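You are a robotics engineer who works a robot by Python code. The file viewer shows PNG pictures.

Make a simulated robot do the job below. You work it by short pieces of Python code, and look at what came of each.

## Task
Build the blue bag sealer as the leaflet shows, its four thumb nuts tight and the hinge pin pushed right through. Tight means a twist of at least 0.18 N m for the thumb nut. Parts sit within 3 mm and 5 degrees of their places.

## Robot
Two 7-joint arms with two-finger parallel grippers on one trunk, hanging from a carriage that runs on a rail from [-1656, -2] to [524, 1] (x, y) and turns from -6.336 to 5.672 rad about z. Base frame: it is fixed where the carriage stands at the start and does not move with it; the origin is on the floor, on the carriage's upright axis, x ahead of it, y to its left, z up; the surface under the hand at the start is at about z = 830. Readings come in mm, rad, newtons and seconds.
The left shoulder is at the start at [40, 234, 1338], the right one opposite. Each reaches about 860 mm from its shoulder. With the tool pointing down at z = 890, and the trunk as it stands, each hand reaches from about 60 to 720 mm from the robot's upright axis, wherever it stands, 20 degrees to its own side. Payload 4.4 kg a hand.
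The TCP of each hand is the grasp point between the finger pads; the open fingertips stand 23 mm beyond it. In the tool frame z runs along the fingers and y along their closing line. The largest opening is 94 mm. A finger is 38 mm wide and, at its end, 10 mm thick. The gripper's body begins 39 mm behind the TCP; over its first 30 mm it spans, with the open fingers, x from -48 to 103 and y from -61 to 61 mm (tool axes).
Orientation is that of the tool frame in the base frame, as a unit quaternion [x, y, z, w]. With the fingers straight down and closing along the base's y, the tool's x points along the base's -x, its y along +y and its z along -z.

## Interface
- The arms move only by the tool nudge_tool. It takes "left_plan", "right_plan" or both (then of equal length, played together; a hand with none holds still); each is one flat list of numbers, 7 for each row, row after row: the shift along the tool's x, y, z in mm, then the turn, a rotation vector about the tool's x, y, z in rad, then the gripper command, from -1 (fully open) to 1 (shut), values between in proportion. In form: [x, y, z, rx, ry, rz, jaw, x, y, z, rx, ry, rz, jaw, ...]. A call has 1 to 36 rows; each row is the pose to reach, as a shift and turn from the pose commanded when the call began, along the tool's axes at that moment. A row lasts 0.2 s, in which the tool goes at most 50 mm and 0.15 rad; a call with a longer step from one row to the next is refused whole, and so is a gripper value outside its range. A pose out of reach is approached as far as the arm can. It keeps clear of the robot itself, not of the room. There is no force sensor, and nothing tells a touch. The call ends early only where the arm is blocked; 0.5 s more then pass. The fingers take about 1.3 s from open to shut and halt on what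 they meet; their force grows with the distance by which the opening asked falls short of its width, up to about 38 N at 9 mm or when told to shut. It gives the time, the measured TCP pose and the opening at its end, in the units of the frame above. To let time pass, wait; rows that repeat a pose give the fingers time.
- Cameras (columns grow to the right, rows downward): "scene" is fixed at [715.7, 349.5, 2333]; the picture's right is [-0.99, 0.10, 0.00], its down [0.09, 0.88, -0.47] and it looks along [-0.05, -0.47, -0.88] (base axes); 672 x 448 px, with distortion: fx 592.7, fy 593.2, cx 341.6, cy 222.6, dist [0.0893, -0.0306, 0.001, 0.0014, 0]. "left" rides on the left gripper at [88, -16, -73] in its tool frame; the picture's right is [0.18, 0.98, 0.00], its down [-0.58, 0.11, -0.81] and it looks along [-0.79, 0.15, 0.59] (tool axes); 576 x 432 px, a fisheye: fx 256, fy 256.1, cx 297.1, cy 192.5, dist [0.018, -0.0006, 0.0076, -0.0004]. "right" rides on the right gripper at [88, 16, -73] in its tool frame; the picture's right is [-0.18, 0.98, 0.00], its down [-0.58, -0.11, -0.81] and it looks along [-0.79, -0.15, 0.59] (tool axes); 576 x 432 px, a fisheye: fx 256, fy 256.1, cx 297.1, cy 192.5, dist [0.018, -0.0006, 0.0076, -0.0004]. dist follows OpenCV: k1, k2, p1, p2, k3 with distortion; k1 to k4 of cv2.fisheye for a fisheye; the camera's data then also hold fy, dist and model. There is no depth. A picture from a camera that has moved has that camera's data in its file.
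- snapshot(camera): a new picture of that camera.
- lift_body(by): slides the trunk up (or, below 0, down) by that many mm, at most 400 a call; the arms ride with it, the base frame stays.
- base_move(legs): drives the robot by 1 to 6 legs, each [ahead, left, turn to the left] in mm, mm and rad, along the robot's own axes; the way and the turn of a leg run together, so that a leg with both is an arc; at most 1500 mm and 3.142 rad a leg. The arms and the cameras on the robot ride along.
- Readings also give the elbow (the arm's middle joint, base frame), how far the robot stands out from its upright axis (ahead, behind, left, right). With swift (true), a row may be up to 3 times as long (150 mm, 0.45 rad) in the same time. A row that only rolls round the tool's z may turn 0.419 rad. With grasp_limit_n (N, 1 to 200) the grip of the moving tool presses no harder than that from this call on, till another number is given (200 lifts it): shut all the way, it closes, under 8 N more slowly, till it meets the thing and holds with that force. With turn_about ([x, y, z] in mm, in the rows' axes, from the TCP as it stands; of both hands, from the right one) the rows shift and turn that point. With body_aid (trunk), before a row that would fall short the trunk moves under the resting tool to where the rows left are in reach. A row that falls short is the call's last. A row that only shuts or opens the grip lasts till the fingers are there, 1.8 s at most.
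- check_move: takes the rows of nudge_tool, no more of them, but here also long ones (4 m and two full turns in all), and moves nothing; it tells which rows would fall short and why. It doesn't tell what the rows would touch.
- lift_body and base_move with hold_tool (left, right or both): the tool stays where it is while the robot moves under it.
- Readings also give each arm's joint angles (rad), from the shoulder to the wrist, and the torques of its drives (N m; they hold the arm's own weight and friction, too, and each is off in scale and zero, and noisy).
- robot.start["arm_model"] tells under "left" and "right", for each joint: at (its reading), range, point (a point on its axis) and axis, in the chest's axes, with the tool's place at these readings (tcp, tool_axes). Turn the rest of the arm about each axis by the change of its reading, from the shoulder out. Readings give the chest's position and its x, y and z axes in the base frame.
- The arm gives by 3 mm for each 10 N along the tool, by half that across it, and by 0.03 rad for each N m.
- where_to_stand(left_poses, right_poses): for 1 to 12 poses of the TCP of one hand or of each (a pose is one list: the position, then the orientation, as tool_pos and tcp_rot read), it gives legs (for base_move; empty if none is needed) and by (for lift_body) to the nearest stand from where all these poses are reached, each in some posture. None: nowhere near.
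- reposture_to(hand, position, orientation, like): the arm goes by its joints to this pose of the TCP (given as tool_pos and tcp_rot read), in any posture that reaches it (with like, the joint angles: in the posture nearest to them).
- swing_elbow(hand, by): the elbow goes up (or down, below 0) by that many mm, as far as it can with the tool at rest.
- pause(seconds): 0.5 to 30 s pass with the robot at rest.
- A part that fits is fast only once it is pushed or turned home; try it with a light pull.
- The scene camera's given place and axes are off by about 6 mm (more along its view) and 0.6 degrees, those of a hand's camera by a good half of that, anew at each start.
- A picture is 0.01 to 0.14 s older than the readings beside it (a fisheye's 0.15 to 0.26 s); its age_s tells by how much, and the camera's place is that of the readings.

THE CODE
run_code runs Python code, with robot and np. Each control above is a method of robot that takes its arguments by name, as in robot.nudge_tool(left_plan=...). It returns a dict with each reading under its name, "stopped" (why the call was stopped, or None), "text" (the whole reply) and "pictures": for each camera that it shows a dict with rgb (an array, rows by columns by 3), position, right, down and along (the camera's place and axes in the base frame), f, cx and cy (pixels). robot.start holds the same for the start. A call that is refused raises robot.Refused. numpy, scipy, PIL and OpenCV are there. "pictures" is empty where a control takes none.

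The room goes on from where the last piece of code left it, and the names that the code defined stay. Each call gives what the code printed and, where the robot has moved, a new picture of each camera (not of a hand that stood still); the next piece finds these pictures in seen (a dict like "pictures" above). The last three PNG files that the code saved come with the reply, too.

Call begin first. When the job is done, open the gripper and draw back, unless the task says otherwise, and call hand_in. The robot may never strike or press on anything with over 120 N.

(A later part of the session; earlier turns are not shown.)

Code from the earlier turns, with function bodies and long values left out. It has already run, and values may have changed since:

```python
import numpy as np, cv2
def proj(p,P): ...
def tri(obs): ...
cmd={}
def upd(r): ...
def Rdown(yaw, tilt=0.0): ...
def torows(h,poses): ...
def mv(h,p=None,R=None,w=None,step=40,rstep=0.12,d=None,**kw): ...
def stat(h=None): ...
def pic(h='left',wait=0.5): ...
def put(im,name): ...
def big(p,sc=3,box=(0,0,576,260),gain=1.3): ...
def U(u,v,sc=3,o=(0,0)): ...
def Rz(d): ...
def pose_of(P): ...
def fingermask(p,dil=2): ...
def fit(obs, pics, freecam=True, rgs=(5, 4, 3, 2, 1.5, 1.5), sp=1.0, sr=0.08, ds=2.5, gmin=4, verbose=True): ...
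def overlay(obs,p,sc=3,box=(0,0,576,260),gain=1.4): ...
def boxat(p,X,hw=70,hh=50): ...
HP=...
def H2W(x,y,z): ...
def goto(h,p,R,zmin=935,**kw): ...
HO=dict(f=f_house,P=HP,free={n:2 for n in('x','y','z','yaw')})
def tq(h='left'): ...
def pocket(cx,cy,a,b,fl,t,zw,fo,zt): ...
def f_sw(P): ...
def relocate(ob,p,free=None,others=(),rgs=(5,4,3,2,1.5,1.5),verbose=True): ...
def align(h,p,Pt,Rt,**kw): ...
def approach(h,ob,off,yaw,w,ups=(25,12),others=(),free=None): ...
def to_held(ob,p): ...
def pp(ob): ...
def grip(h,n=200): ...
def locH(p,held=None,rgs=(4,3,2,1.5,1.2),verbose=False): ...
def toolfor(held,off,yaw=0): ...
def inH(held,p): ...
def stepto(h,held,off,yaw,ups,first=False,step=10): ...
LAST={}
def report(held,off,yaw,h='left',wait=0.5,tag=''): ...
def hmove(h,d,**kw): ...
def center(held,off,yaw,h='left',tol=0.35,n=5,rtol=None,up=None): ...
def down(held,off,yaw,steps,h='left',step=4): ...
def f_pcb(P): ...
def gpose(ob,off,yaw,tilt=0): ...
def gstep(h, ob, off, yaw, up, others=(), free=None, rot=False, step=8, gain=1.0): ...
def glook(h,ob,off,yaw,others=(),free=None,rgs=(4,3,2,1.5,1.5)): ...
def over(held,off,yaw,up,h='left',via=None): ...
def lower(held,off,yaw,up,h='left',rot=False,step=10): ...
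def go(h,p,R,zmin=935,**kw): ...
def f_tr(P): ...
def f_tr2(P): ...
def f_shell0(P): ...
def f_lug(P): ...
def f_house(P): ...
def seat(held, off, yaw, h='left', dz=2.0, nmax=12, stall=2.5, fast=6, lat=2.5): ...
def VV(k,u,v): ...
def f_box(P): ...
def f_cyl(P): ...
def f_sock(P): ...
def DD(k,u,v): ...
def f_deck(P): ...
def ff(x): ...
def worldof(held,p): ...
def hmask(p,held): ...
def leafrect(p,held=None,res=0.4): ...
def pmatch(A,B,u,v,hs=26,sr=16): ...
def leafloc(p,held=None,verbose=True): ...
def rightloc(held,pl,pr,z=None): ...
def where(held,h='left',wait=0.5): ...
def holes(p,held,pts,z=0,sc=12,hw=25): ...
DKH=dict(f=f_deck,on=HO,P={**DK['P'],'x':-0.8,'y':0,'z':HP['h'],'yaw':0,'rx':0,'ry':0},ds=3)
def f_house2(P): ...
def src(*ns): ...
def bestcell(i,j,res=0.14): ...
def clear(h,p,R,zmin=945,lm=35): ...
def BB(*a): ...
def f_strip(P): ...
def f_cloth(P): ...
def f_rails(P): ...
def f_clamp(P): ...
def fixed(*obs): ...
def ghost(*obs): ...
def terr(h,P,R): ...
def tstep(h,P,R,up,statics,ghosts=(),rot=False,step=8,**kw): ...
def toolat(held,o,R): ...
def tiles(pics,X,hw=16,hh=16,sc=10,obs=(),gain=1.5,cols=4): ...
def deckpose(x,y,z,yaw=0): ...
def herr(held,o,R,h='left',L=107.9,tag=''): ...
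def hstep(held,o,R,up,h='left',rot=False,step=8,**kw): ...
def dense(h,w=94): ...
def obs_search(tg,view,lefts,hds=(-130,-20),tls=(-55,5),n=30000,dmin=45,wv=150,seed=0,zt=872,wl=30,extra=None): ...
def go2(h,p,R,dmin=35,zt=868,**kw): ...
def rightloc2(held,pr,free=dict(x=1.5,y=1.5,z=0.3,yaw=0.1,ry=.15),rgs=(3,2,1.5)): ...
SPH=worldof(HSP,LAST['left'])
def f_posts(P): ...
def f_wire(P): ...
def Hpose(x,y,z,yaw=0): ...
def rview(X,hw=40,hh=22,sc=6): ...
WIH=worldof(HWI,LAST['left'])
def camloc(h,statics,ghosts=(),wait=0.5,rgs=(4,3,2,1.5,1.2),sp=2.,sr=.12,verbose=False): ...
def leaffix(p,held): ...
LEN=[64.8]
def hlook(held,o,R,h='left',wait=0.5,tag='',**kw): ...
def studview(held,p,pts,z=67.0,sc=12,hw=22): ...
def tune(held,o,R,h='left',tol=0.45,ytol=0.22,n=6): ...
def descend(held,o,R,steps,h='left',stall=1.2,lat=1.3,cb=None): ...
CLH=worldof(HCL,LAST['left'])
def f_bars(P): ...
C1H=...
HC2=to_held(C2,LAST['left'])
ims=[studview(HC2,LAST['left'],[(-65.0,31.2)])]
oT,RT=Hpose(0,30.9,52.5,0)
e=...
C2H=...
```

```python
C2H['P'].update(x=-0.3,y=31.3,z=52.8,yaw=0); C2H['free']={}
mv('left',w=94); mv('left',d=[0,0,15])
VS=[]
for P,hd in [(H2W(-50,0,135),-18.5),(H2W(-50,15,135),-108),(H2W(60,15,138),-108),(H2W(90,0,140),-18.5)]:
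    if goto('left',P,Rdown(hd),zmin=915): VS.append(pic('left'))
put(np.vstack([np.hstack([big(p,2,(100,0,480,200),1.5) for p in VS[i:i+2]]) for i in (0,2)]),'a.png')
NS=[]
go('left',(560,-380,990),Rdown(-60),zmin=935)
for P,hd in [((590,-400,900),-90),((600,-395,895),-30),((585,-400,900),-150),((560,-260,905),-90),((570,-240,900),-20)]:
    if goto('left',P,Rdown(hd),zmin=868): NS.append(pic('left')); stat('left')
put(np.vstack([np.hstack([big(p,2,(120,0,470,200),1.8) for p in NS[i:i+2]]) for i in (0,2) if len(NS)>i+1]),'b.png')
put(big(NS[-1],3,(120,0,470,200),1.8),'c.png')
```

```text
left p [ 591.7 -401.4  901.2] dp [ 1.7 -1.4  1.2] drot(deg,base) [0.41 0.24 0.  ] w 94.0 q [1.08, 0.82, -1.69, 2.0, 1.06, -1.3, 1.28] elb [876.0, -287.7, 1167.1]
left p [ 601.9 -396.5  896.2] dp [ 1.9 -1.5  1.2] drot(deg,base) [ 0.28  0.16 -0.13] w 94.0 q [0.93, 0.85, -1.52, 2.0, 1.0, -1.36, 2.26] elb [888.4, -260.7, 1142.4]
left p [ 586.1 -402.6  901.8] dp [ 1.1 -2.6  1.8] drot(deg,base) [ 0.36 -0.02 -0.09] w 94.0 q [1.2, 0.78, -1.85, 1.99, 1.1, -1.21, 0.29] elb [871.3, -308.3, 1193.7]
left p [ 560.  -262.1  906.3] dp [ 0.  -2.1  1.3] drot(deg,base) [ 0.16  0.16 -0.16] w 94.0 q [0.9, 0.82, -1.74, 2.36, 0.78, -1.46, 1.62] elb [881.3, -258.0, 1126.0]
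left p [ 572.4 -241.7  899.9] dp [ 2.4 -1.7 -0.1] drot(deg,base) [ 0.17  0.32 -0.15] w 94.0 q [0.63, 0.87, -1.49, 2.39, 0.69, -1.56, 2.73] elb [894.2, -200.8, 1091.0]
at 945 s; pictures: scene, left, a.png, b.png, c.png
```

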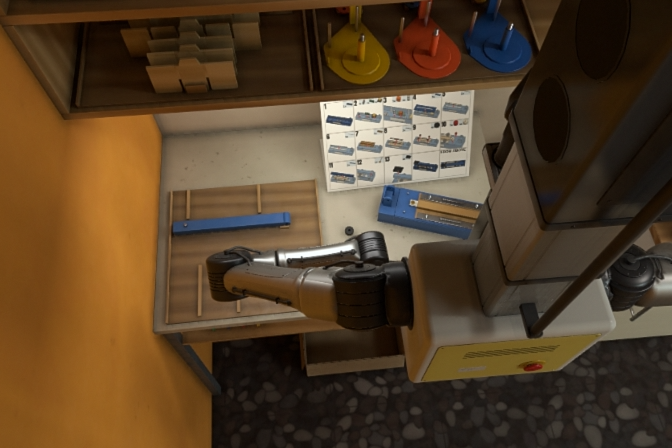

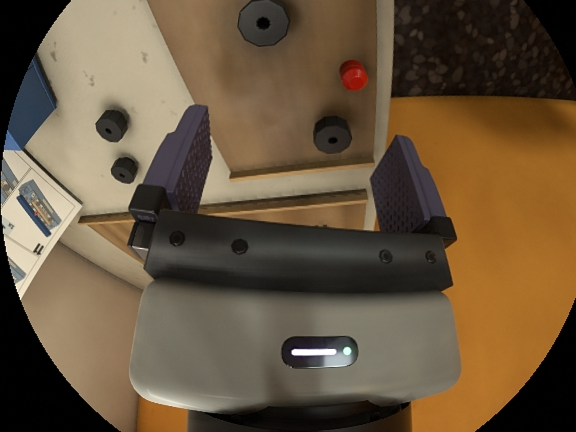

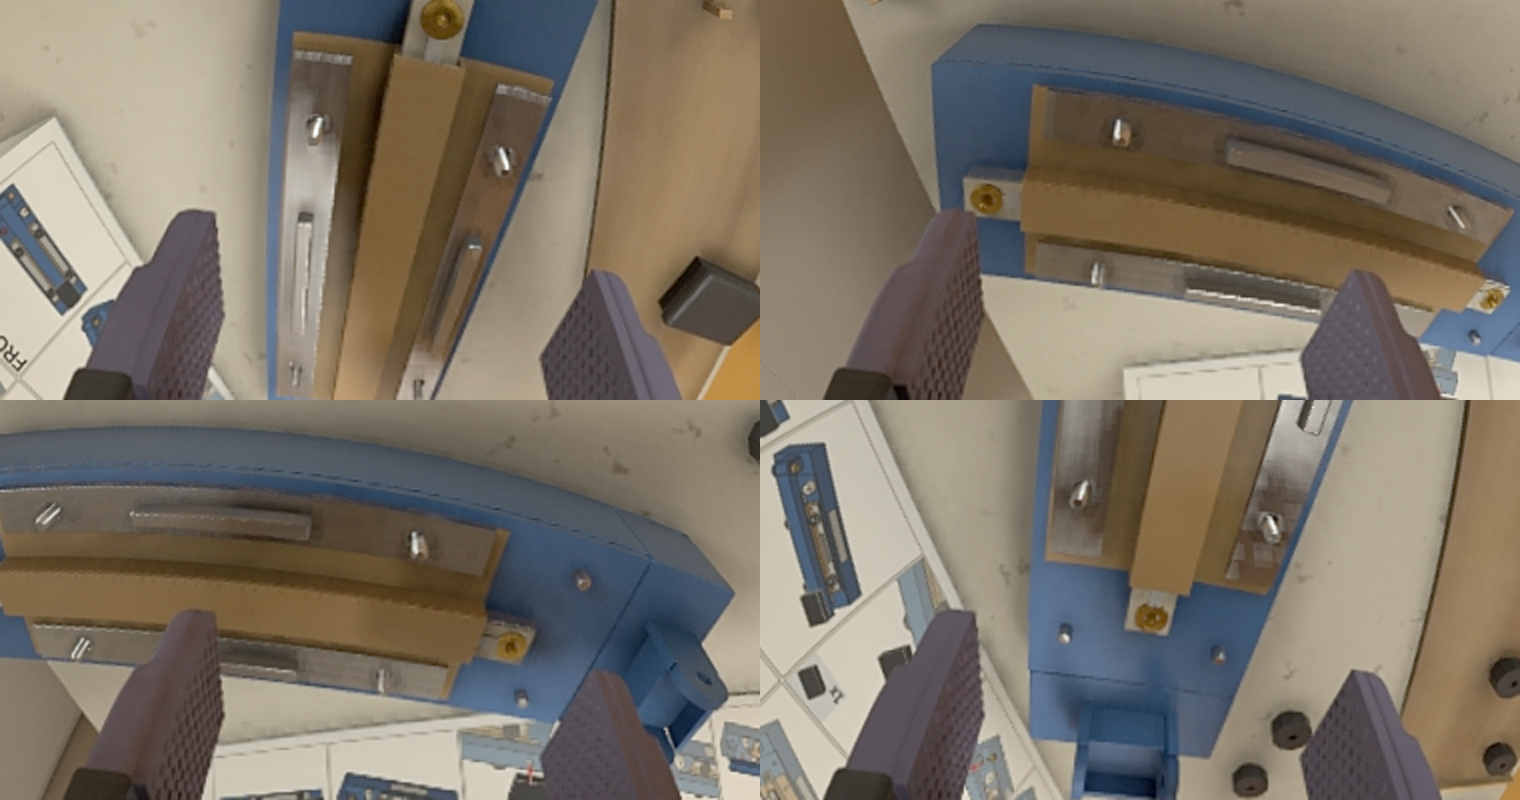

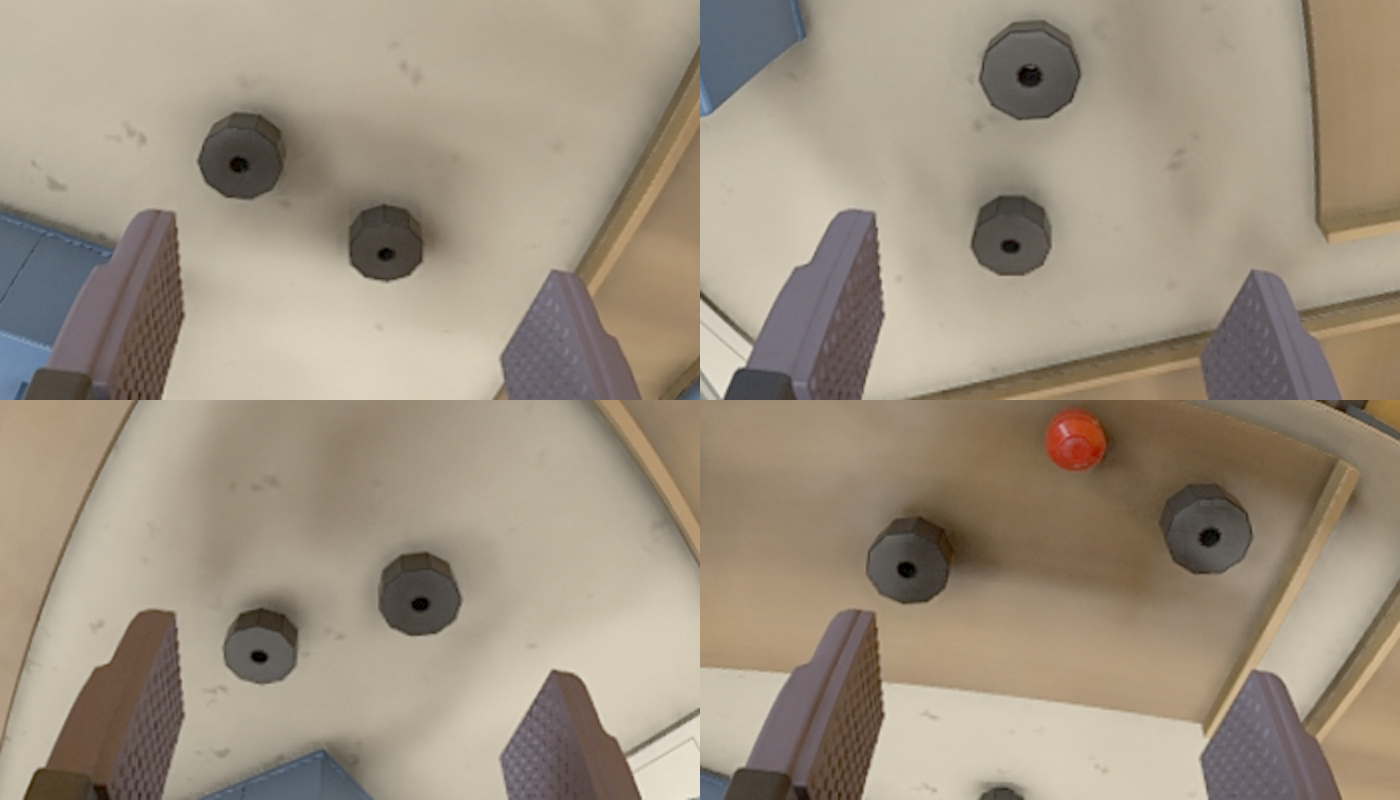

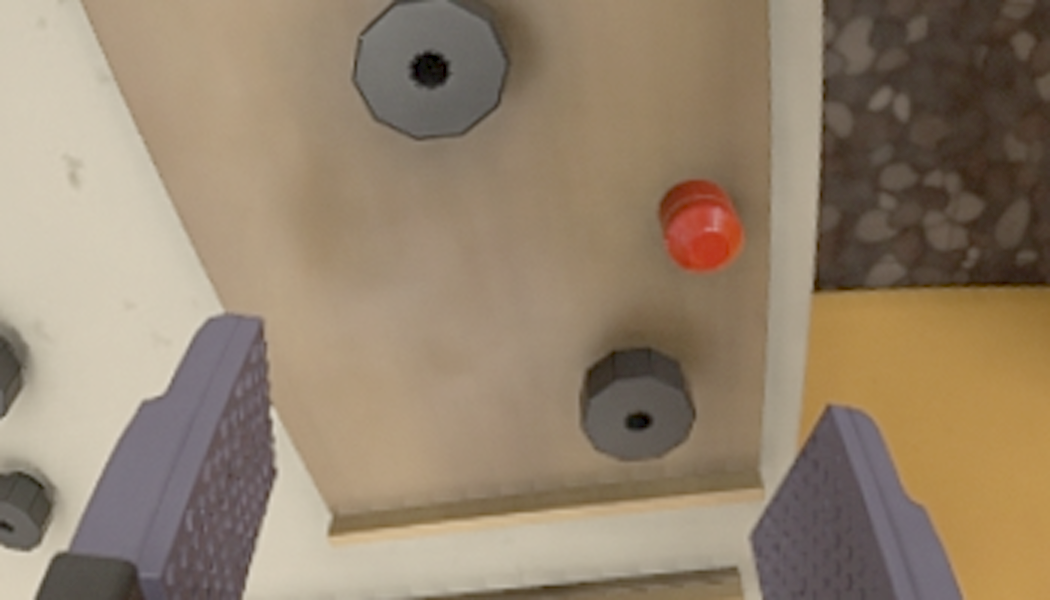

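```python
def f_nut(P):
    r=P['r']; h=P['h']; V_=[(r*np.cos(a),r*np.sin(a)) for a in np.radians(np.arange(11)*36.)]  # flats face +-y
    pr=[('cyl',(0,0,0),'z',r*0.951-0.25,h-0.05,''),('circ',(0,0,h),'z',P['hr'])]
    for a,b in zip(V_[:-1],V_[1:]):
        pr+=[('seg',(*a,h),(*b,h)),('seg',(*a,0),(*b,0))]
    return pr
def NN(*a):
    X,e=tri([(NS[k],U(u,v,s,(120,0))) for k,u,v,s in a]); print(np.round(X,1),np.round(np.abs(np.array(e)).max(),1)); return X
n0=NN((0,239,164,2),(1,330,75,2),(2,420,204,2)); n1=NN((0,386,254,2),(1,311,245,2),(2,259,256,2))
n2=NN((3,206,169,2),(4,429,68,3)); n3=NN((3,509,136,2),(4,638,421,3)); lampX=NN((3,376,50,2),(4,707,247,3))
NUT=[]
for n,ps,z0 in ((n0,NS[:3],830),(n1,NS[:3],830),(n2,NS[3:],835.5),(n3,NS[3:],835.5)):
    best=None
    for yaw in range(0,36,3):
        ob=dict(f=f_nut,ds=1.2,P=dict(x=n[0],y=n[1],z=n[2]-13,yaw=yaw,r=13,h=13,hr=2.9),free={})
        sc=0
        for p in ps:
            o,R=pose_of(ob['P']); Vv=np.array([(13*np.cos(a),13*np.sin(a),13) for a in np.radians(np.arange(10)*36.)]); Vm=np.array([(13*np.cos(a),13*np.sin(a),13) for a in np.radians(np.arange(10)*36.+18)])
            g=p['rgb'].astype(np.float32).mean(2)
            for Vx,s in((Vv,-1),(Vm,1)):
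                uv=proj(p,o+(Vx*[.98,.98,1])@R.T).astype(np.float32); sc+=s*cv2.remap(g,uv[None,:,0],uv[None,:,1],cv2.INTER_LINEAR).sum()
        if best is None or sc>best[0]: best=(sc,ob)
    ob=best[1]; ob['free']=dict(x=1,y=1,z=2,yaw=5,r=1,h=2,hr=.5); NUT.append(ob)
NS2=fit(NUT,NS,rgs=(4,3,2,1.5,1.5),sp=1,sr=.1)
put(np.vstack([np.hstack([overlay(NUT,p,7,boxat(p,pose_of(n['P'])[0]+[0,0,7],30,30),1.8) for p in ps]) for n,ps in zip(NUT,(NS2[:2],NS2[1:3],NS2[3:],NS2[3:]))][:3]),'a.png')
```

```text
[ 567.3 -410.6  809.2] 37.8
[ 584.1 -386.4  881.7] 33.5
[ 513.  -250.4  851.6] 0.1
[ 595.  -224.4  851.1] 0.4
[ 554.  -208.7  850.8] 0.4
fit n=1023 med=0.27 x=567.68(0.37) y=-411.44(0.52) z=795.79(0.79) yaw=2.76(1.95) r=12.73(0.10) h=12.00(0.35) hr=3.31(0.13) x=583.10(0.37) y=-386.15(0.45) z=868.37(0.56) yaw=22.24(1.81) r=13.81(0.12) h=10.97(0.21) hr=2.42(0.11) x=513.05(0.38) y=-250.75(0.39) z=840.32(0.62) yaw=11.68(0.94) r=12.57(0.06) h=11.12(0.18) hr=2.86(0.06) x=595.65(0.42) y=-224.45(0.43) z=840.10(0.63) yaw=17.51(0.97) r=12.83(0.07) h=10.93(0.16) hr=2.93(0.07)
at 945 s; pictures: a.png
```

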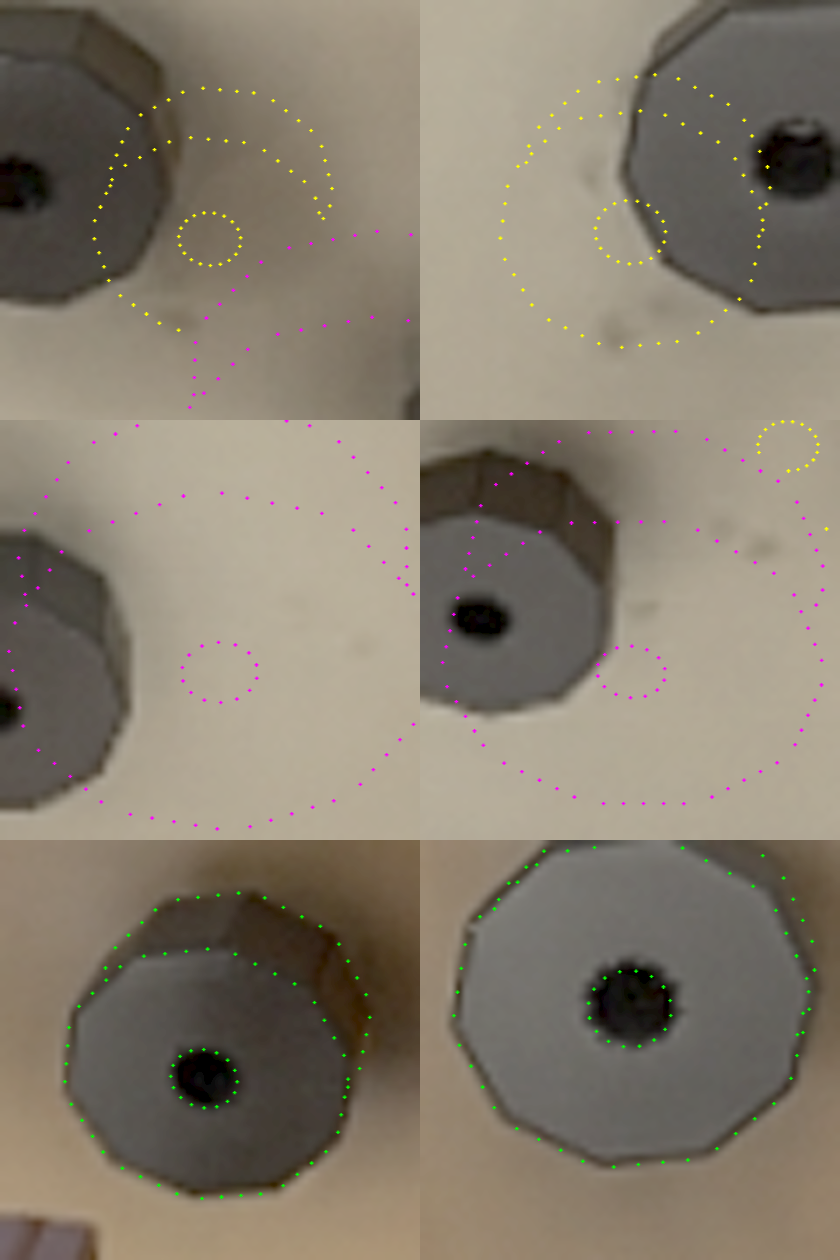

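```python
n0=NN((0,239,164,2),(1,330,75,2),(2,259,256,2)); n1=NN((0,386,254,2),(1,311,245,2),(2,420,204,2))
def initnut(n,ps):
    best=None
    for yaw in range(0,36,3):
        ob=dict(f=f_nut,ds=1.2,P=dict(x=n[0],y=n[1],z=n[2]-11,yaw=yaw,r=12.7,h=11,hr=2.9),free={}); sc=0
        for p in ps:
            o,R=pose_of(ob['P']); g=p['rgb'].astype(np.float32).mean(2)
            for off,s in((0,-1),(18,1)):
                Vx=np.array([(12.6*np.cos(a),12.6*np.sin(a),11) for a in np.radians(np.arange(10)*36.+off)])
                uv=proj(p,o+Vx@R.T).astype(np.float32); sc+=s*cv2.remap(g,uv[None,:,0],uv[None,:,1],cv2.INTER_LINEAR).sum()
        if best is None or sc>best[0]: best=(sc,ob)
    ob=best[1]; ob['free']=dict(x=1,y=1,z=2,yaw=5,r=1,h=2,hr=.5); return ob
NUT[0]=initnut(n0,NS[:3]); NUT[1]=initnut(n1,NS[:3])
NS2=fit(NUT,NS,rgs=(4,3,2,1.5,1.5),sp=1,sr=.1)
put(np.vstack([np.hstack([overlay(NUT,p,6,boxat(p,pose_of(n['P'])[0]+[0,0,7],30,30),1.8) for p in ps]) for n,ps in zip(NUT,(NS2[:3],NS2[:3],NS2[2:],NS2[2:]))]),'a.png')
put(np.hstack([overlay([],p,10,boxat(p,pose_of(NUT[0]['P'])[0]+[20,-10,5],40,30),1.8) for p in (NS2[4],VS[2])]),'b.png')
```

```text
[ 553.4 -387.   845.9] 1.0
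[ 602.2 -412.6  845.8] 0.6
fit n=1606 med=0.18 x=553.69(0.35) y=-387.16(0.44) z=835.21(0.59) yaw=0.57(0.74) r=12.64(0.05) h=10.59(0.14) hr=2.76(0.06) x=602.63(0.38) y=-412.79(0.51) z=834.53(0.61) yaw=32.31(0.90) r=12.49(0.06) h=11.20(0.15) hr=2.67(0.06) x=512.89(0.38) y=-250.70(0.38) z=840.97(0.59) yaw=11.88(0.98) r=12.53(0.06) h=11.04(0.17) hr=2.87(0.06) x=594.78(0.39) y=-224.59(0.42) z=840.49(0.60) yaw=17.55(0.98) r=12.72(0.07) h=10.78(0.16) hr=2.92(0.07)
at 945 s; pictures: a.png, b.png
```

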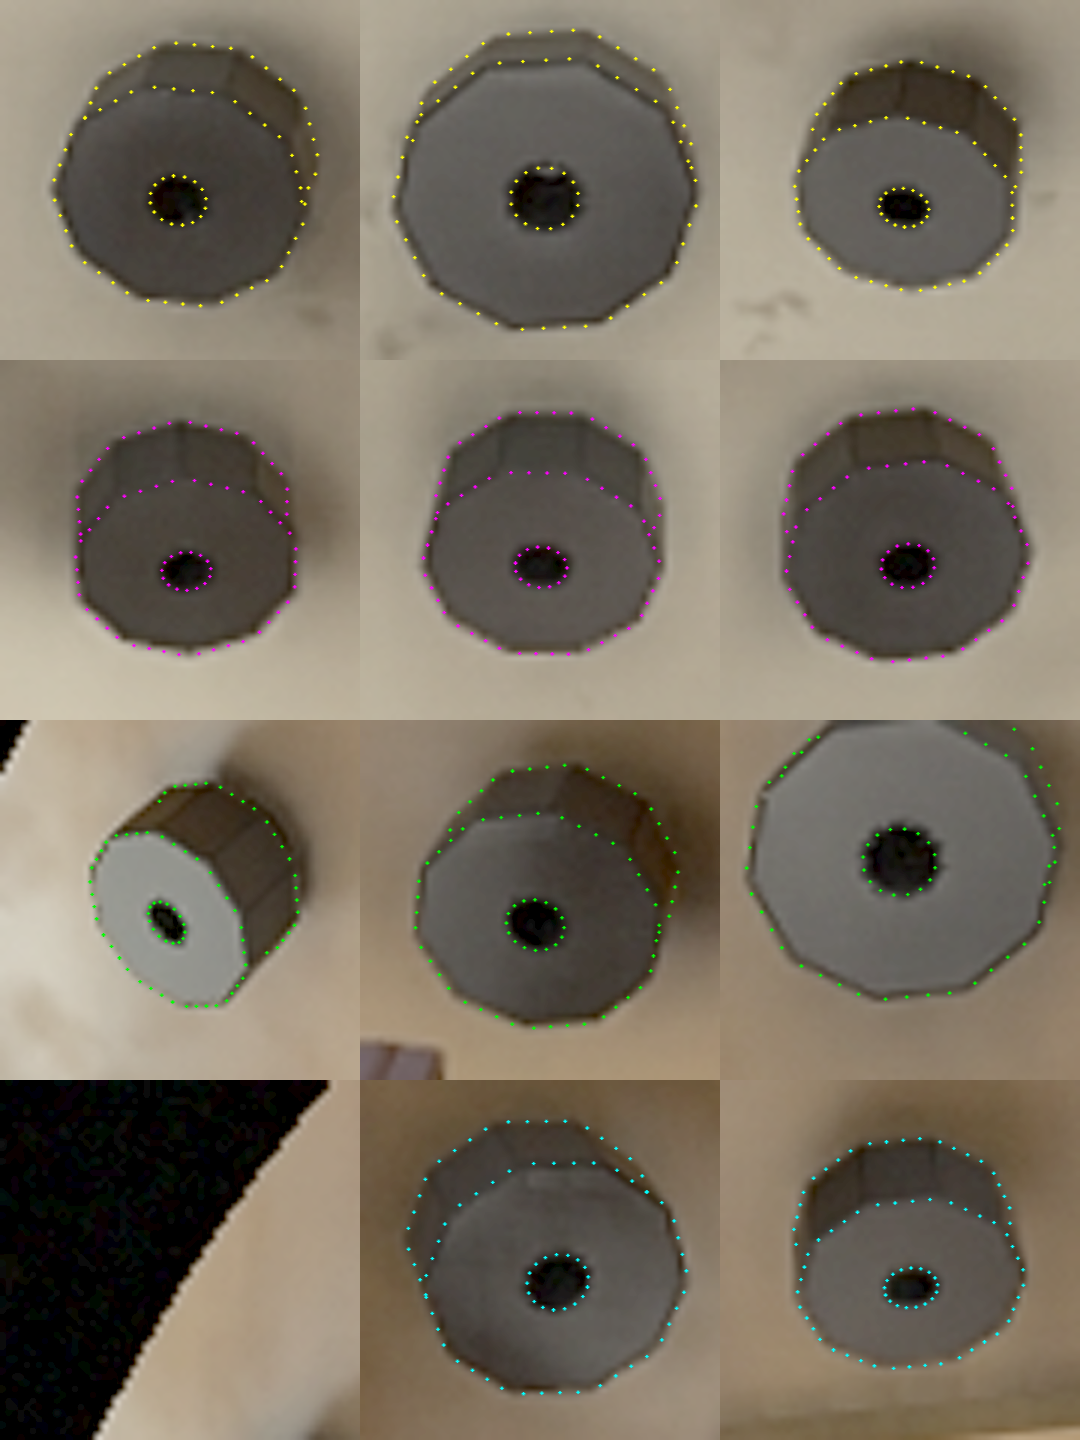

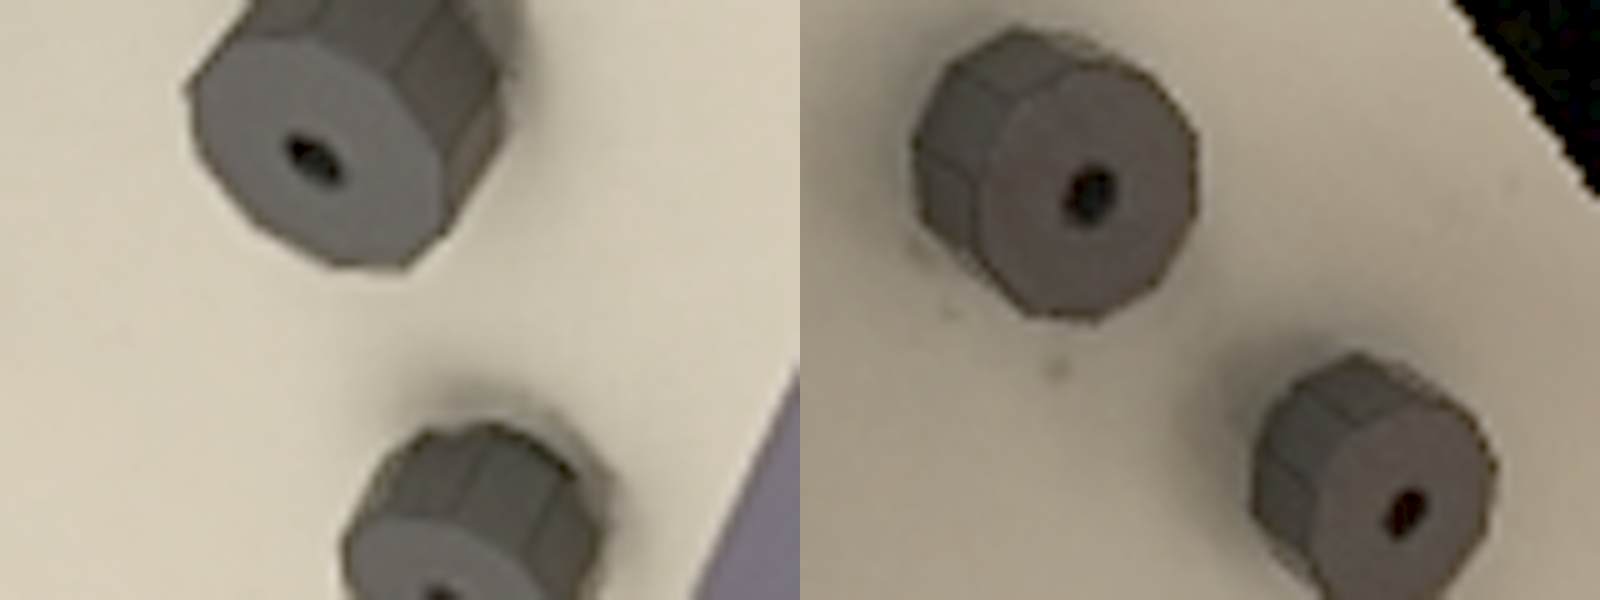

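```python
for o_ in (C1H,C2H): o_['free']=dict(x=.7,y=.7,z=.7,yaw=.3); o_.pop('tilted',None)
CLH['free']=dict(x=.5,y=.5,z=.5,yaw=.2)
VS2=fit(fixed(HO,DKH)+ghost(SPH)+fixed(WIH)+[CLH,C1H,C2H],VS,rgs=(4,3,2,1.5,1.5),sp=2,sr=.15)
for o_ in (C1H,C2H,CLH): o_['free']={}
STUD=[(-64.8,-30.8),(-64.8,30.8),(64.8,-30.8),(64.8,30.8)]
def f_stud(P): return [('circ',(0,0,0),'z',1.4),('cyl',(0,0,-9),'z',2.5,7,'v')]
ST_=[dict(f=f_stud,on=HO,ds=0.8,P=dict(x=x,y=y,z=67.2,yaw=0),free={}) for x,y in STUD]
rows=[]
for s in ST_:
    X=H2W(s['P']['x'],s['P']['y'],65); ims=[]
    for p in VS2:
        uv=proj(p,np.array([X]))[0]
        if 12<uv[1]<200 and fingermask(p)[int(uv[1]),int(uv[0])]: ims.append(overlay([s],p,13,boxat(p,X,12,12),1.5))
    while len(ims)<4: ims.append(ims[0]*0)
    rows.append(np.hstack(ims))
put(np.vstack(rows),'a.png')
```

```text
fit n=4336 med=0.25 x=-0.73(0.06) y=-0.03(0.04) z=52.34(0.07) yaw=0.08(0.03) x=-0.33(0.12) y=-30.90(0.06) z=53.27(0.10) yaw=0.22(0.04) x=-0.54(0.10) y=31.76(0.04) z=53.76(0.08) yaw=0.07(0.03)
at 945 s; pictures: a.png
```

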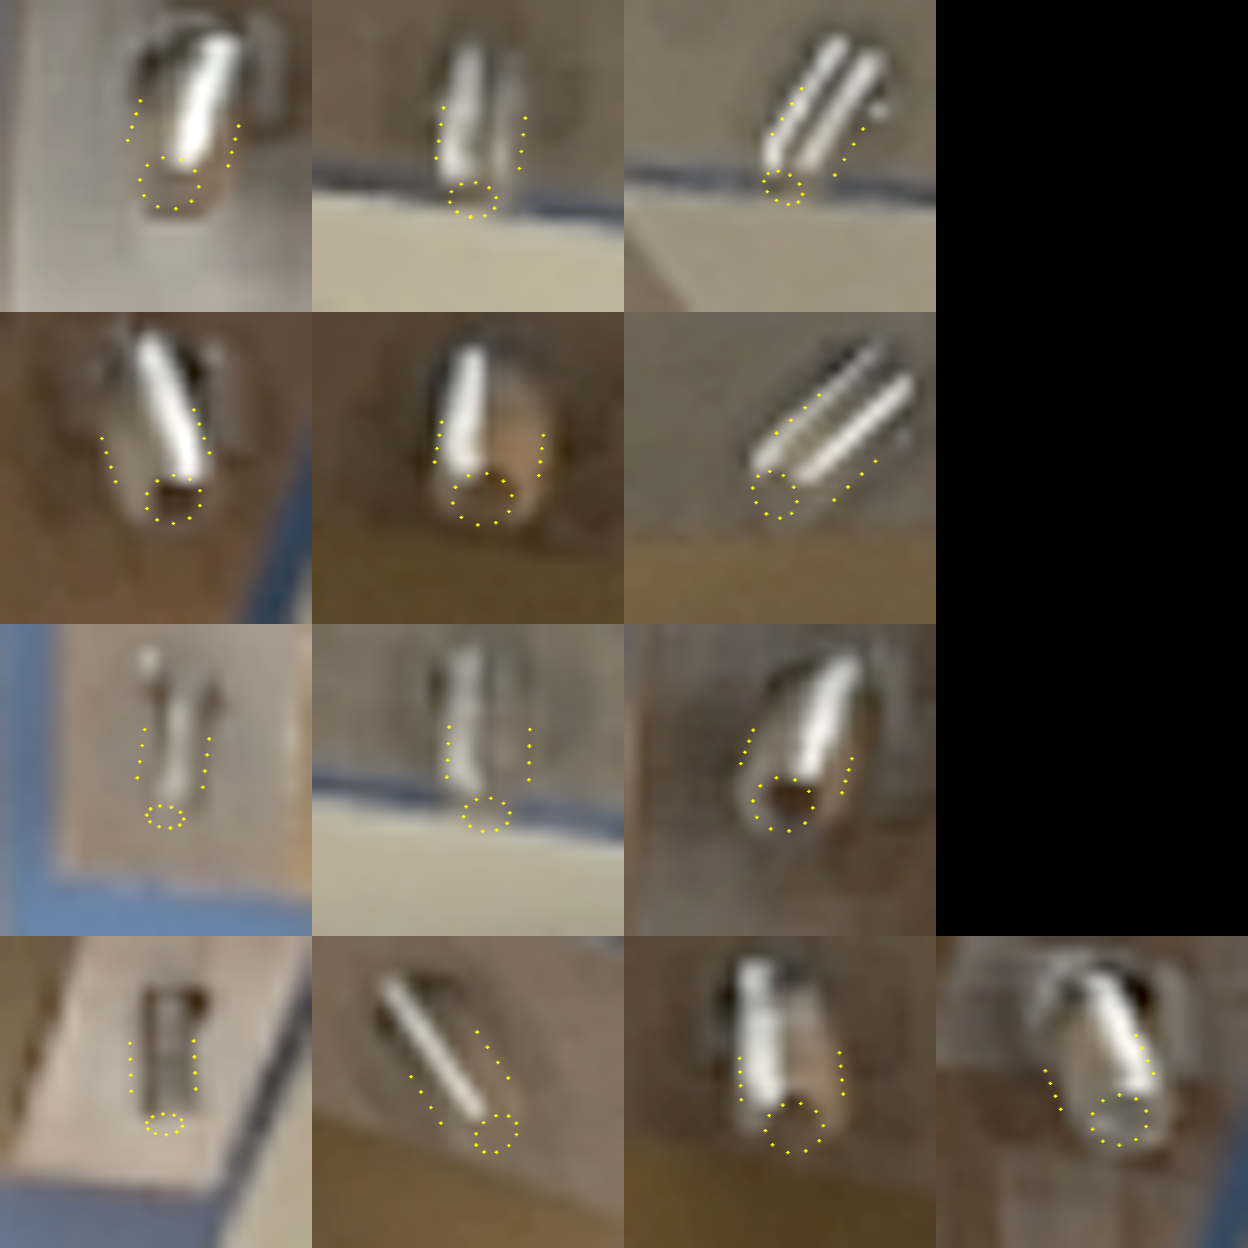

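```python
STUD={'A':(-65.0,-30.6),'B':(-65.0,31.2),'C':(64.6,-30.6),'D':(64.6,31.2)}
def f_house3(P): return [pr for pr in f_house2(P) if not (pr[0] in('cyl','circ') and abs(abs(pr[1][0])-P['sx'])<1e-6)]
HO['f']=f_house3
def f_deck2(P): return [pr for pr in f_deck(P) if not (pr[0]=='circ' or (pr[0]=='cyl' and abs(abs(pr[1][0])-P['px'])<1e-6))]
DKH['f']=f_deck2
def noholes(f): return lambda P:[pr for pr in f(P) if pr[0]!='circ']
CLH['f']=noholes(f_cloth); C1H['f']=C2H['f']=noholes(f_clamp); WIH['f']=noholes(f_wire)
HST=[HO,DKH,CLH,C1H,C2H,WIH]+ghost(SPH)
def f_nut(P):
    r=P['r']; c=P['c']; h=P['h']+c; V_=[(r*np.cos(a),r*np.sin(a)) for a in np.radians(np.arange(11)*36.)]
    pr=[('cyl',(0,0,c),'z',r*0.951-0.25,P['h']-0.05,''),('circ',(0,0,h),'z',P['hr'])]
    for a,b in zip(V_[:-1],V_[1:]): pr+=[('seg',(*a,h),(*b,h)),('seg',(*a,c),(*b,c))]
    return pr
for n,z0 in zip(NUT,(830,830,835.6,835.6)):
    n['f']=f_nut; n['P'].update(z=z0,c=4.9,h=10.9,r=12.6,hr=2.8); n['free']=dict(x=1,y=1,yaw=2)
fit(NUT,NS2,rgs=(2,1.5,1.5),sp=1,sr=.1)
def hclear(p,R,w=40,h='left'):
    oh,Rh=pose_of(HP); Wh=(p+dense(h,w)@R.T-oh)@Rh; out=[]
    for lo,hi in (((162,-22,0),(190.5,22,96.5)),((-130,-46,0),(194,46,52)),((-95,-10.5,0),(95,10.5,64.7))):
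        out.append(np.linalg.norm(np.maximum(0,np.maximum(np.array(lo)-Wh,Wh-np.array(hi))),axis=1).min())
    return np.round(out,1)
for k,n in enumerate(NUT[:2]):
    for j in range(-4,1):
        P,R=gpose(n,(0,0,15.8-7+24),36*j); print(k,round(n['P']['yaw']+36*j),hclear(P,R))
```

```text
fit n=1600 med=0.20 x=553.77(0.35) y=-387.31(0.35) yaw=0.62(0.72) x=602.72(0.35) y=-412.84(0.36) yaw=32.10(0.83) x=512.89(0.35) y=-250.87(0.35) yaw=11.73(0.89) x=594.71(0.36) y=-224.52(0.36) yaw=17.54(0.92)
0 -143 [32.1 20.2 95.7]
0 -107 [34.2 18.6 71.8]
0 -71 [ 7.8 15.9 88.4]
0 -35 [24.6 15.9 63.2]
0 1 [ 4.8 15.9 38.6]
1 -112 [ 31.9  18.5 114.3]
1 -76 [ 41.9  30.8 128.9]
1 -40 [36.1 19.8 84.5]
1 -4 [ 0.  15.9 83.5]
1 32 [ 2.3 15.9 73.1]
at 945 s; pictures: none, as the robot has not moved
```

```python
NFREE=dict(x=3,y=3,z=0.3,yaw=3)
def pick_nut(n,j,depth=6.5,via=None):
    off=(0,0,15.8-depth+24); P,R=gpose(n,off,36*j)
    if via is not None: go('left',via,R,zmin=870)
    mv('left',w=40); go('left',P+[0,0,42],R,zmin=866)
    glook('left',n,off,36*j,free=NFREE,rgs=(6,4,3,2,1.5))
    gstep('left',n,off,36*j,22,free=NFREE,rot=True); gstep('left',n,off,36*j,11,free=NFREE,step=6)
    e=gstep('left',n,off,36*j,4,free=NFREE,step=4)
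    return off,e
mv('left',d=[0,0,50])
n=NUT[0]; off,e=pick_nut(n,-1,via=(570,-360,960))
put(overlay([n],LAST['left'],4,(200,40,420,230),1.8),'a.png')
```

```text
tool err (x,y,up) [-1.49  1.26 41.26] rot [ 0.11  0.16 -0.51] obj [553.1, -386.14, 829.78, 0.99, 0.0, 0.0] m-c [-0.16 -0.72 -0.96]
tool err (x,y,up) [ 0.86 -0.93 23.83] rot [ 0.09  0.12 -0.27] obj [552.59, -386.88, 829.64, 1.27, 0.0, 0.0] m-c [-0.86 -0.21  0.73]
tool err (x,y,up) [-0.57  0.38 11.85] rot [ 0.08  0.14 -0.13] obj [553.7, -386.94, 829.59, 1.1, 0.0, 0.0] m-c [ 0.51 -0.9   1.53]
tool err (x,y,up) [-0.39 -0.48  3.  ] rot [ 0.11  0.2  -1.17] obj [553.33, -386.79, 829.33, 2.12, 0.0, 0.0] m-c [ 0.72 -0.57  0.26]
at 954 s; pictures: scene, left, a.png
```

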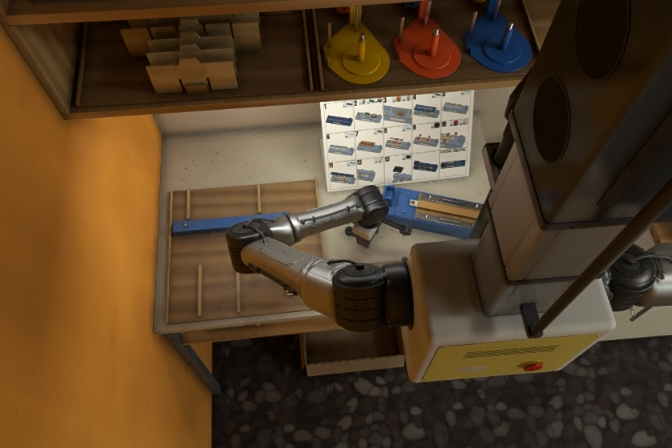

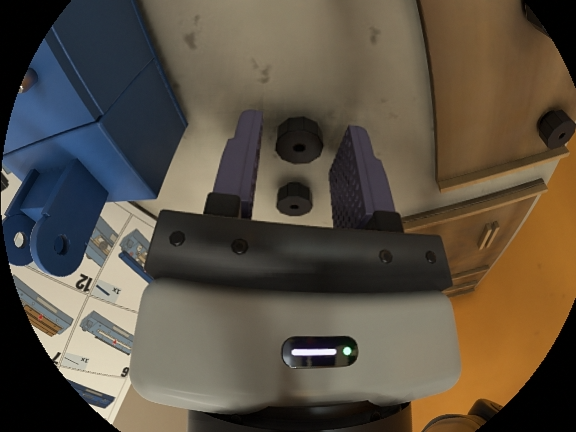

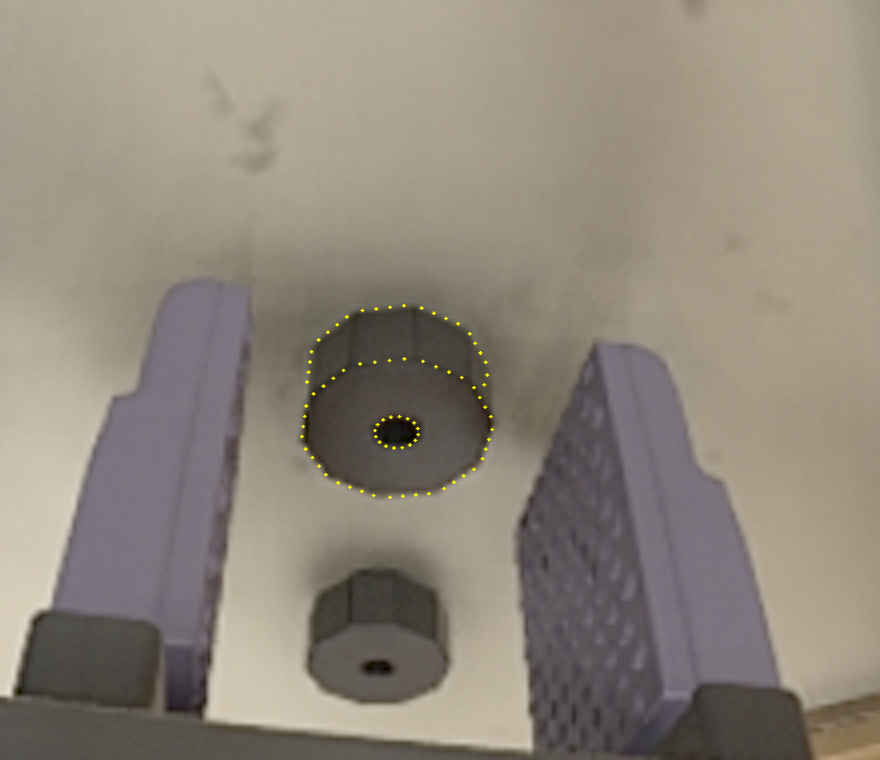

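```python
def finish_nut(n,j,off,e,force=20):
    mv('left',d=[0,0,-e[2]],step=3); e=glook('left',n,off,36*j,free=NFREE)
    grip('left',force)
    p=pic('left',0); relocate(n,p,NFREE,verbose=False); H_=to_held(n,p); print('at grip',pp(H_))
    mv('left',d=[0,0,8],step=4); mv('left',d=[0,0,45],step=15); p=pic('left')
    X=dict(H_,P=dict(H_['P'])); relocate(X,p,dict(x=1.5,y=1,z=1.5,yaw=2,rx=1,ry=1),rgs=(3,2,1.5))
    put(overlay([X],p,6,(250,90,360,190),1.8),'a.png'); return H_,X
H0,HN=finish_nut(n,-1,off,e)
```

```text
tool err (x,y,up) [-0.09 -0.27  0.35] rot [ 0.11  0.16 -1.31] obj [554.36, -387.45, 829.29, 2.28, 0.0, 0.0] m-c [ 1.4  -1.24  0.58]
width 24.4
at grip {'x': -0.12, 'y': 0.11, 'z': -33.71, 'yaw': -143.2, 'rx': -0.11, 'ry': -0.15}
fit n=71 med=0.15 x=0.01(0.44) y=0.09(0.21) z=-33.64(0.44) yaw=-143.41(1.35) rx=-0.28(0.59) ry=0.22(0.59)
at 960 s; pictures: scene, left, a.png
```

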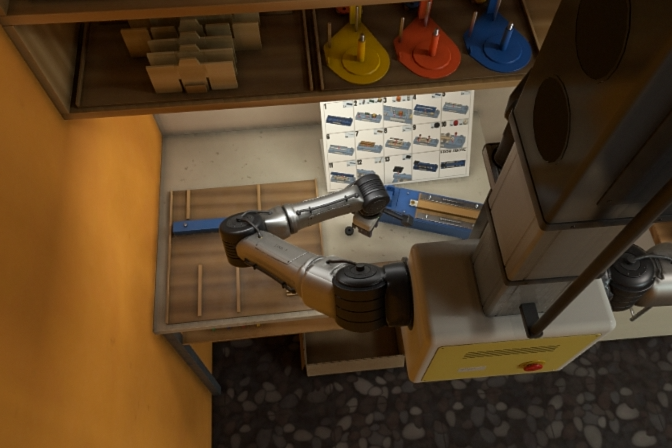

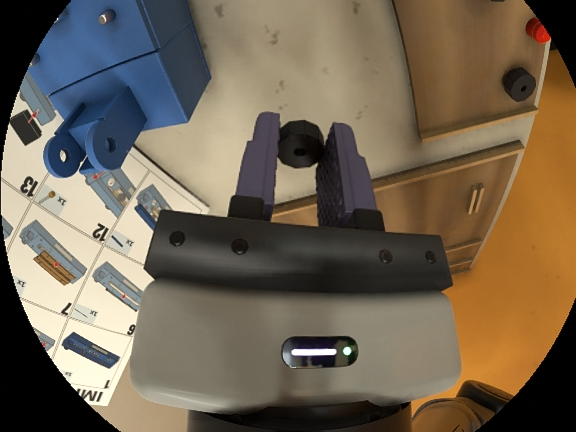

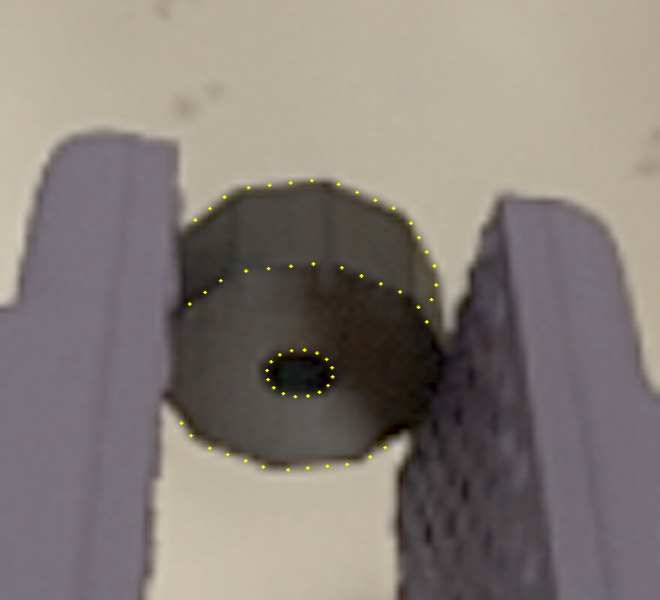

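```python
def prep_nut(X):
    X['P'].update(yaw=180+((X['P']['yaw']-180+18)%36-18),rx=0,ry=0); return X
HN=prep_nut(HN); print(pp(HN))
ZN=56.0; HD0=-18.0; LEN[0]=0
def nut_over(HN,key):
    o=H2W(*STUD[key],ZN); R=Rz(HD0+HN['P']['yaw']-180)
    P,Rt=toolat(HN,o+[0,0,45],R)
    go('left',cmd['left'][0]*[1,1,0]+[0,0,1000],cmd['left'][1],zmin=860); go('left',P+[0,0,25],Rt,zmin=935); go('left',P,Rt,zmin=915)
    hlook(HN,o,R); hstep(HN,o,R,28,rot=True); hstep(HN,o,R,16)
    return o,R
oT,RT=nut_over(HN,'B'); stat('left')
put(overlay(HST+[HN]+ST_,LAST['left'],3,(120,0,520,230),1.6),'a.png')
for key in STUD:
    P=H2W(*STUD[key],66+24); print(key,[int(clear('left',P,Rdown(a),zmin=890,lm=30)) for a in range(-10,-350,-20)],np.min([hclear(P,Rdown(a),34) for a in range(-10,-350,-10)],0))
P=cmd['left'][0]; rows=torows('left',[(P,Rdown(HD0-a),1) for a in np.arange(20,170,20)]); print(robot.check_move(left_plan=rows)['text'][:300])
```

```text
{'x': 0.01, 'y': 0.09, 'z': -33.64, 'yaw': 180.59, 'rx': 0.0, 'ry': 0.0}
 pos [ 0.35 -1.28 45.71] rot [0.43 0.48 0.17] y at -/+ end [-1.28 -1.28] vis-cmd [ 0.15 -1.65  0.71] w 24.4
to28 pos [-0.12  0.55 29.12] rot [ 0.02 -0.23  0.16] y at -/+ end [0.55 0.55] vis-cmd [ 0.07 -1.07  1.84] w 24.4
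to16 pos [ 0.4  -0.66 16.32] rot [ 0.03 -0.28  0.11] y at -/+ end [-0.66 -0.66] vis-cmd [ 0.09 -1.78  2.15] w 24.4
left p [ 269.6 -370.5  939.6] dp [ 0.68 -2.04  1.88] drot(deg,base) [ 0.29  0.14 -0.13] w 24.4 q [0.94, -0.0, -1.48, 1.63, 0.94, -1.69, 2.82] elb [595.4, -343.8, 1083.1]
A [1, 1, 1, 1, 1, 1, 1, 1, 1, 1, 1, 1, 1, 1, 1, 1, 1] [112.6  15.    2.3]
B [1, 1, 1, 1, 1, 1, 1, 1, 1, 1, 1, 1, 1, 1, 1, 1, 1] [112.3  15.    2.3]
C [1, 1, 1, 1, 1, 1, 1, 1, 1, 1, 1, 1, 1, 1, 1, 1, 1] [32.5 15.   2.3]
D [1, 1, 1, 1, 1, 1, 1, 1, 1, 1, 1, 1, 1, 1, 1, 1, 1] [32.5 15.   2.3]
every row is in reach
at 967 s; pictures: scene, left, a.png
```

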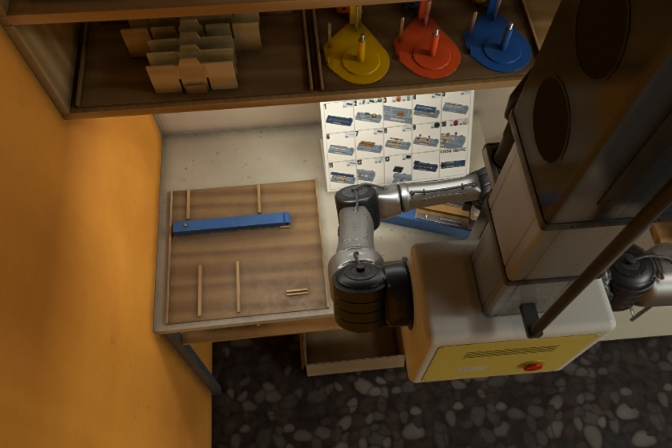

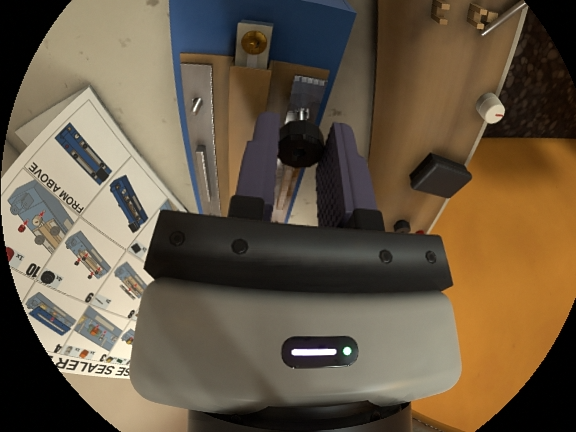

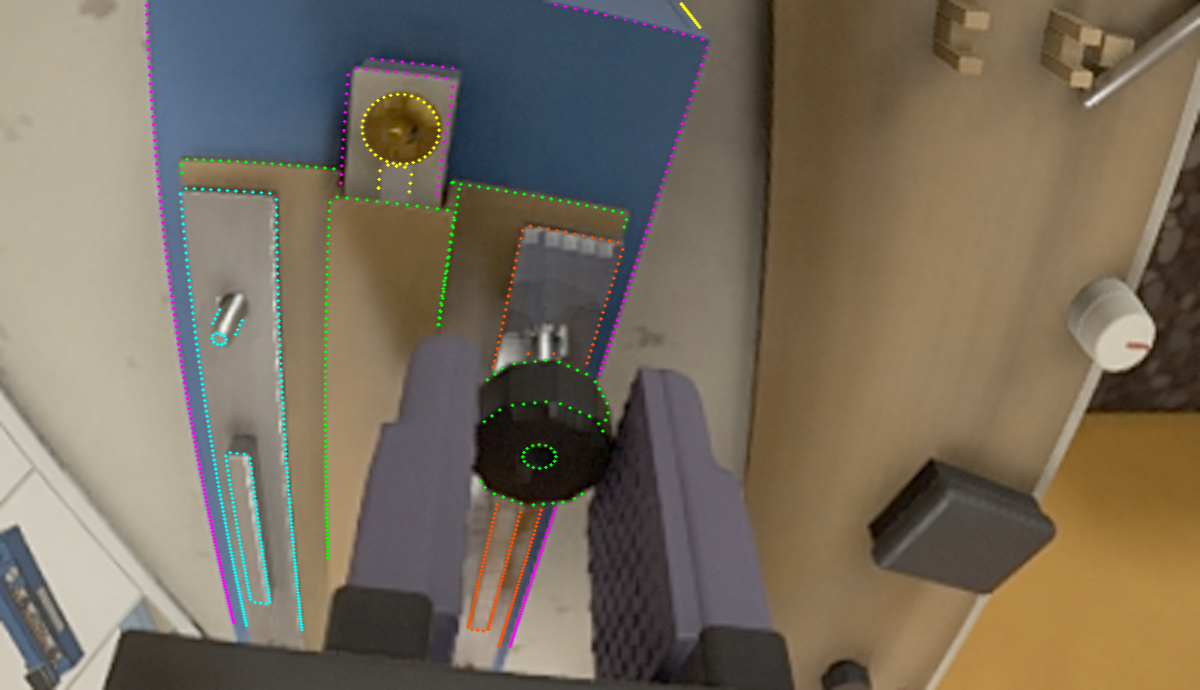

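```python
e,rr=tune(HN,oT,RT,tol=0.4,ytol=5,n=5)
T_=[]
for i in range(6): upd(robot.pause(seconds=0.5)); T_.append(tq())
print('torque mean',np.mean(T_,0),'sd',np.std(T_,0))
e,lag=descend(HN,oT,RT,[3,1.5,1.5,1.5,1.5,1.5,1.5,1.5],stall=1.5,lat=1.5,cb=lambda:print('     tq',tq()))
put(overlay([HN],LAST['left'],5,(230,60,380,200),1.8),'a.png')
```

```text
pos [ 0.4  -0.66 16.32] rot [ 0.03 -0.28  0.11] y at -/+ end [-0.66 -0.66] vis-cmd [ 0.09 -1.78  2.15] w 24.4
t pos [ 0.32  0.32 16.28] rot [ 0.04 -0.31  0.11] y at -/+ end [0.32 0.32] vis-cmd [ 0.42 -1.35  2.11] w 24.4
t pos [ 0.49 -0.66 16.15] rot [ 0.02 -0.29  0.11] y at -/+ end [-0.66 -0.66] vis-cmd [ 0.59 -2.18  1.99] w 24.4
t pos [ 0.23  0.32 16.23] rot [ 0.06 -0.27  0.11] y at -/+ end [0.32 0.32] vis-cmd [ 0.83 -1.73  2.07] w 24.4
torque mean [19.2  -5.29  7.81  5.14 -0.08 -0.02  0.03] sd [0.39 0.19 0.39 0.34 0.05 0.03 0.04]
 pos [ 0.23  0.32 16.23] rot [ 0.06 -0.27  0.11] y at -/+ end [0.32 0.32] vis-cmd [ 0.83 -1.73  2.07] w 24.4
d pos [ 0.2   0.35 13.11] rot [ 0.05 -0.26  0.13] y at -/+ end [0.35 0.35] vis-cmd [ 0.81 -1.69  1.95] w 24.4
     tq [19.57 -4.65  7.47  5.25 -0.11  0.06 -0.11]
d pos [ 0.27  0.29 12.01] rot [ 0.08 -0.24  0.13] y at -/+ end [0.29 0.29] vis-cmd [ 0.87 -1.79  2.35] w 24.4
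     tq [18.82 -5.77  7.9   5.44 -0.12 -0.06  0.04]
d pos [ 0.25  0.33 10.93] rot [ 0.06 -0.27  0.15] y at -/+ end [0.33 0.33] vis-cmd [ 0.85 -1.74  2.77] w 24.4
     tq [18.89 -4.83  7.78  5.24 -0.1   0.09 -0.02]
d pos [0.3  0.34 9.85] rot [ 0.05 -0.29  0.13] y at -/+ end [0.34 0.34] vis-cmd [ 0.89 -1.73  3.19] w 24.4
     tq [18.5  -5.32  7.19  4.95 -0.14 -0.06 -0.11]
d pos [0.24 0.35 7.77] rot [ 0.03 -0.27  0.13] y at -/+ end [0.35 0.35] vis-cmd [ 0.86 -1.69  2.6 ] w 24.4
     tq [19.28 -4.58  7.72  4.94 -0.05 -0.04  0.09]
d pos [0.31 0.31 6.37] rot [ 0.02 -0.29  0.14] y at -/+ end [0.31 0.31] vis-cmd [ 0.89 -1.74  2.7 ] w 24.4
     tq [18.5  -6.08  7.61  5.52 -0.07 -0.03 -0.05]
d pos [0.33 0.49 5.32] rot [-0.09 -0.27  0.13] y at -/+ end [0.49 0.49] vis-cmd [ 1.   -1.52  3.16] w 24.4
     tq [18.3  -5.07  7.76  5.24  0.44 -0.14 -0.04]
d pos [ 0.32 -0.17  2.98] rot [ 0.06 -0.32  0.22] y at -/+ end [-0.17 -0.17] vis-cmd [ 0.74 -2.22  2.31] w 24.3
     tq [19.34 -5.32  8.07  5.77  0.24  0.06 -0.06]
lag 0.25
at 981 s; pictures: scene, left, a.png
```

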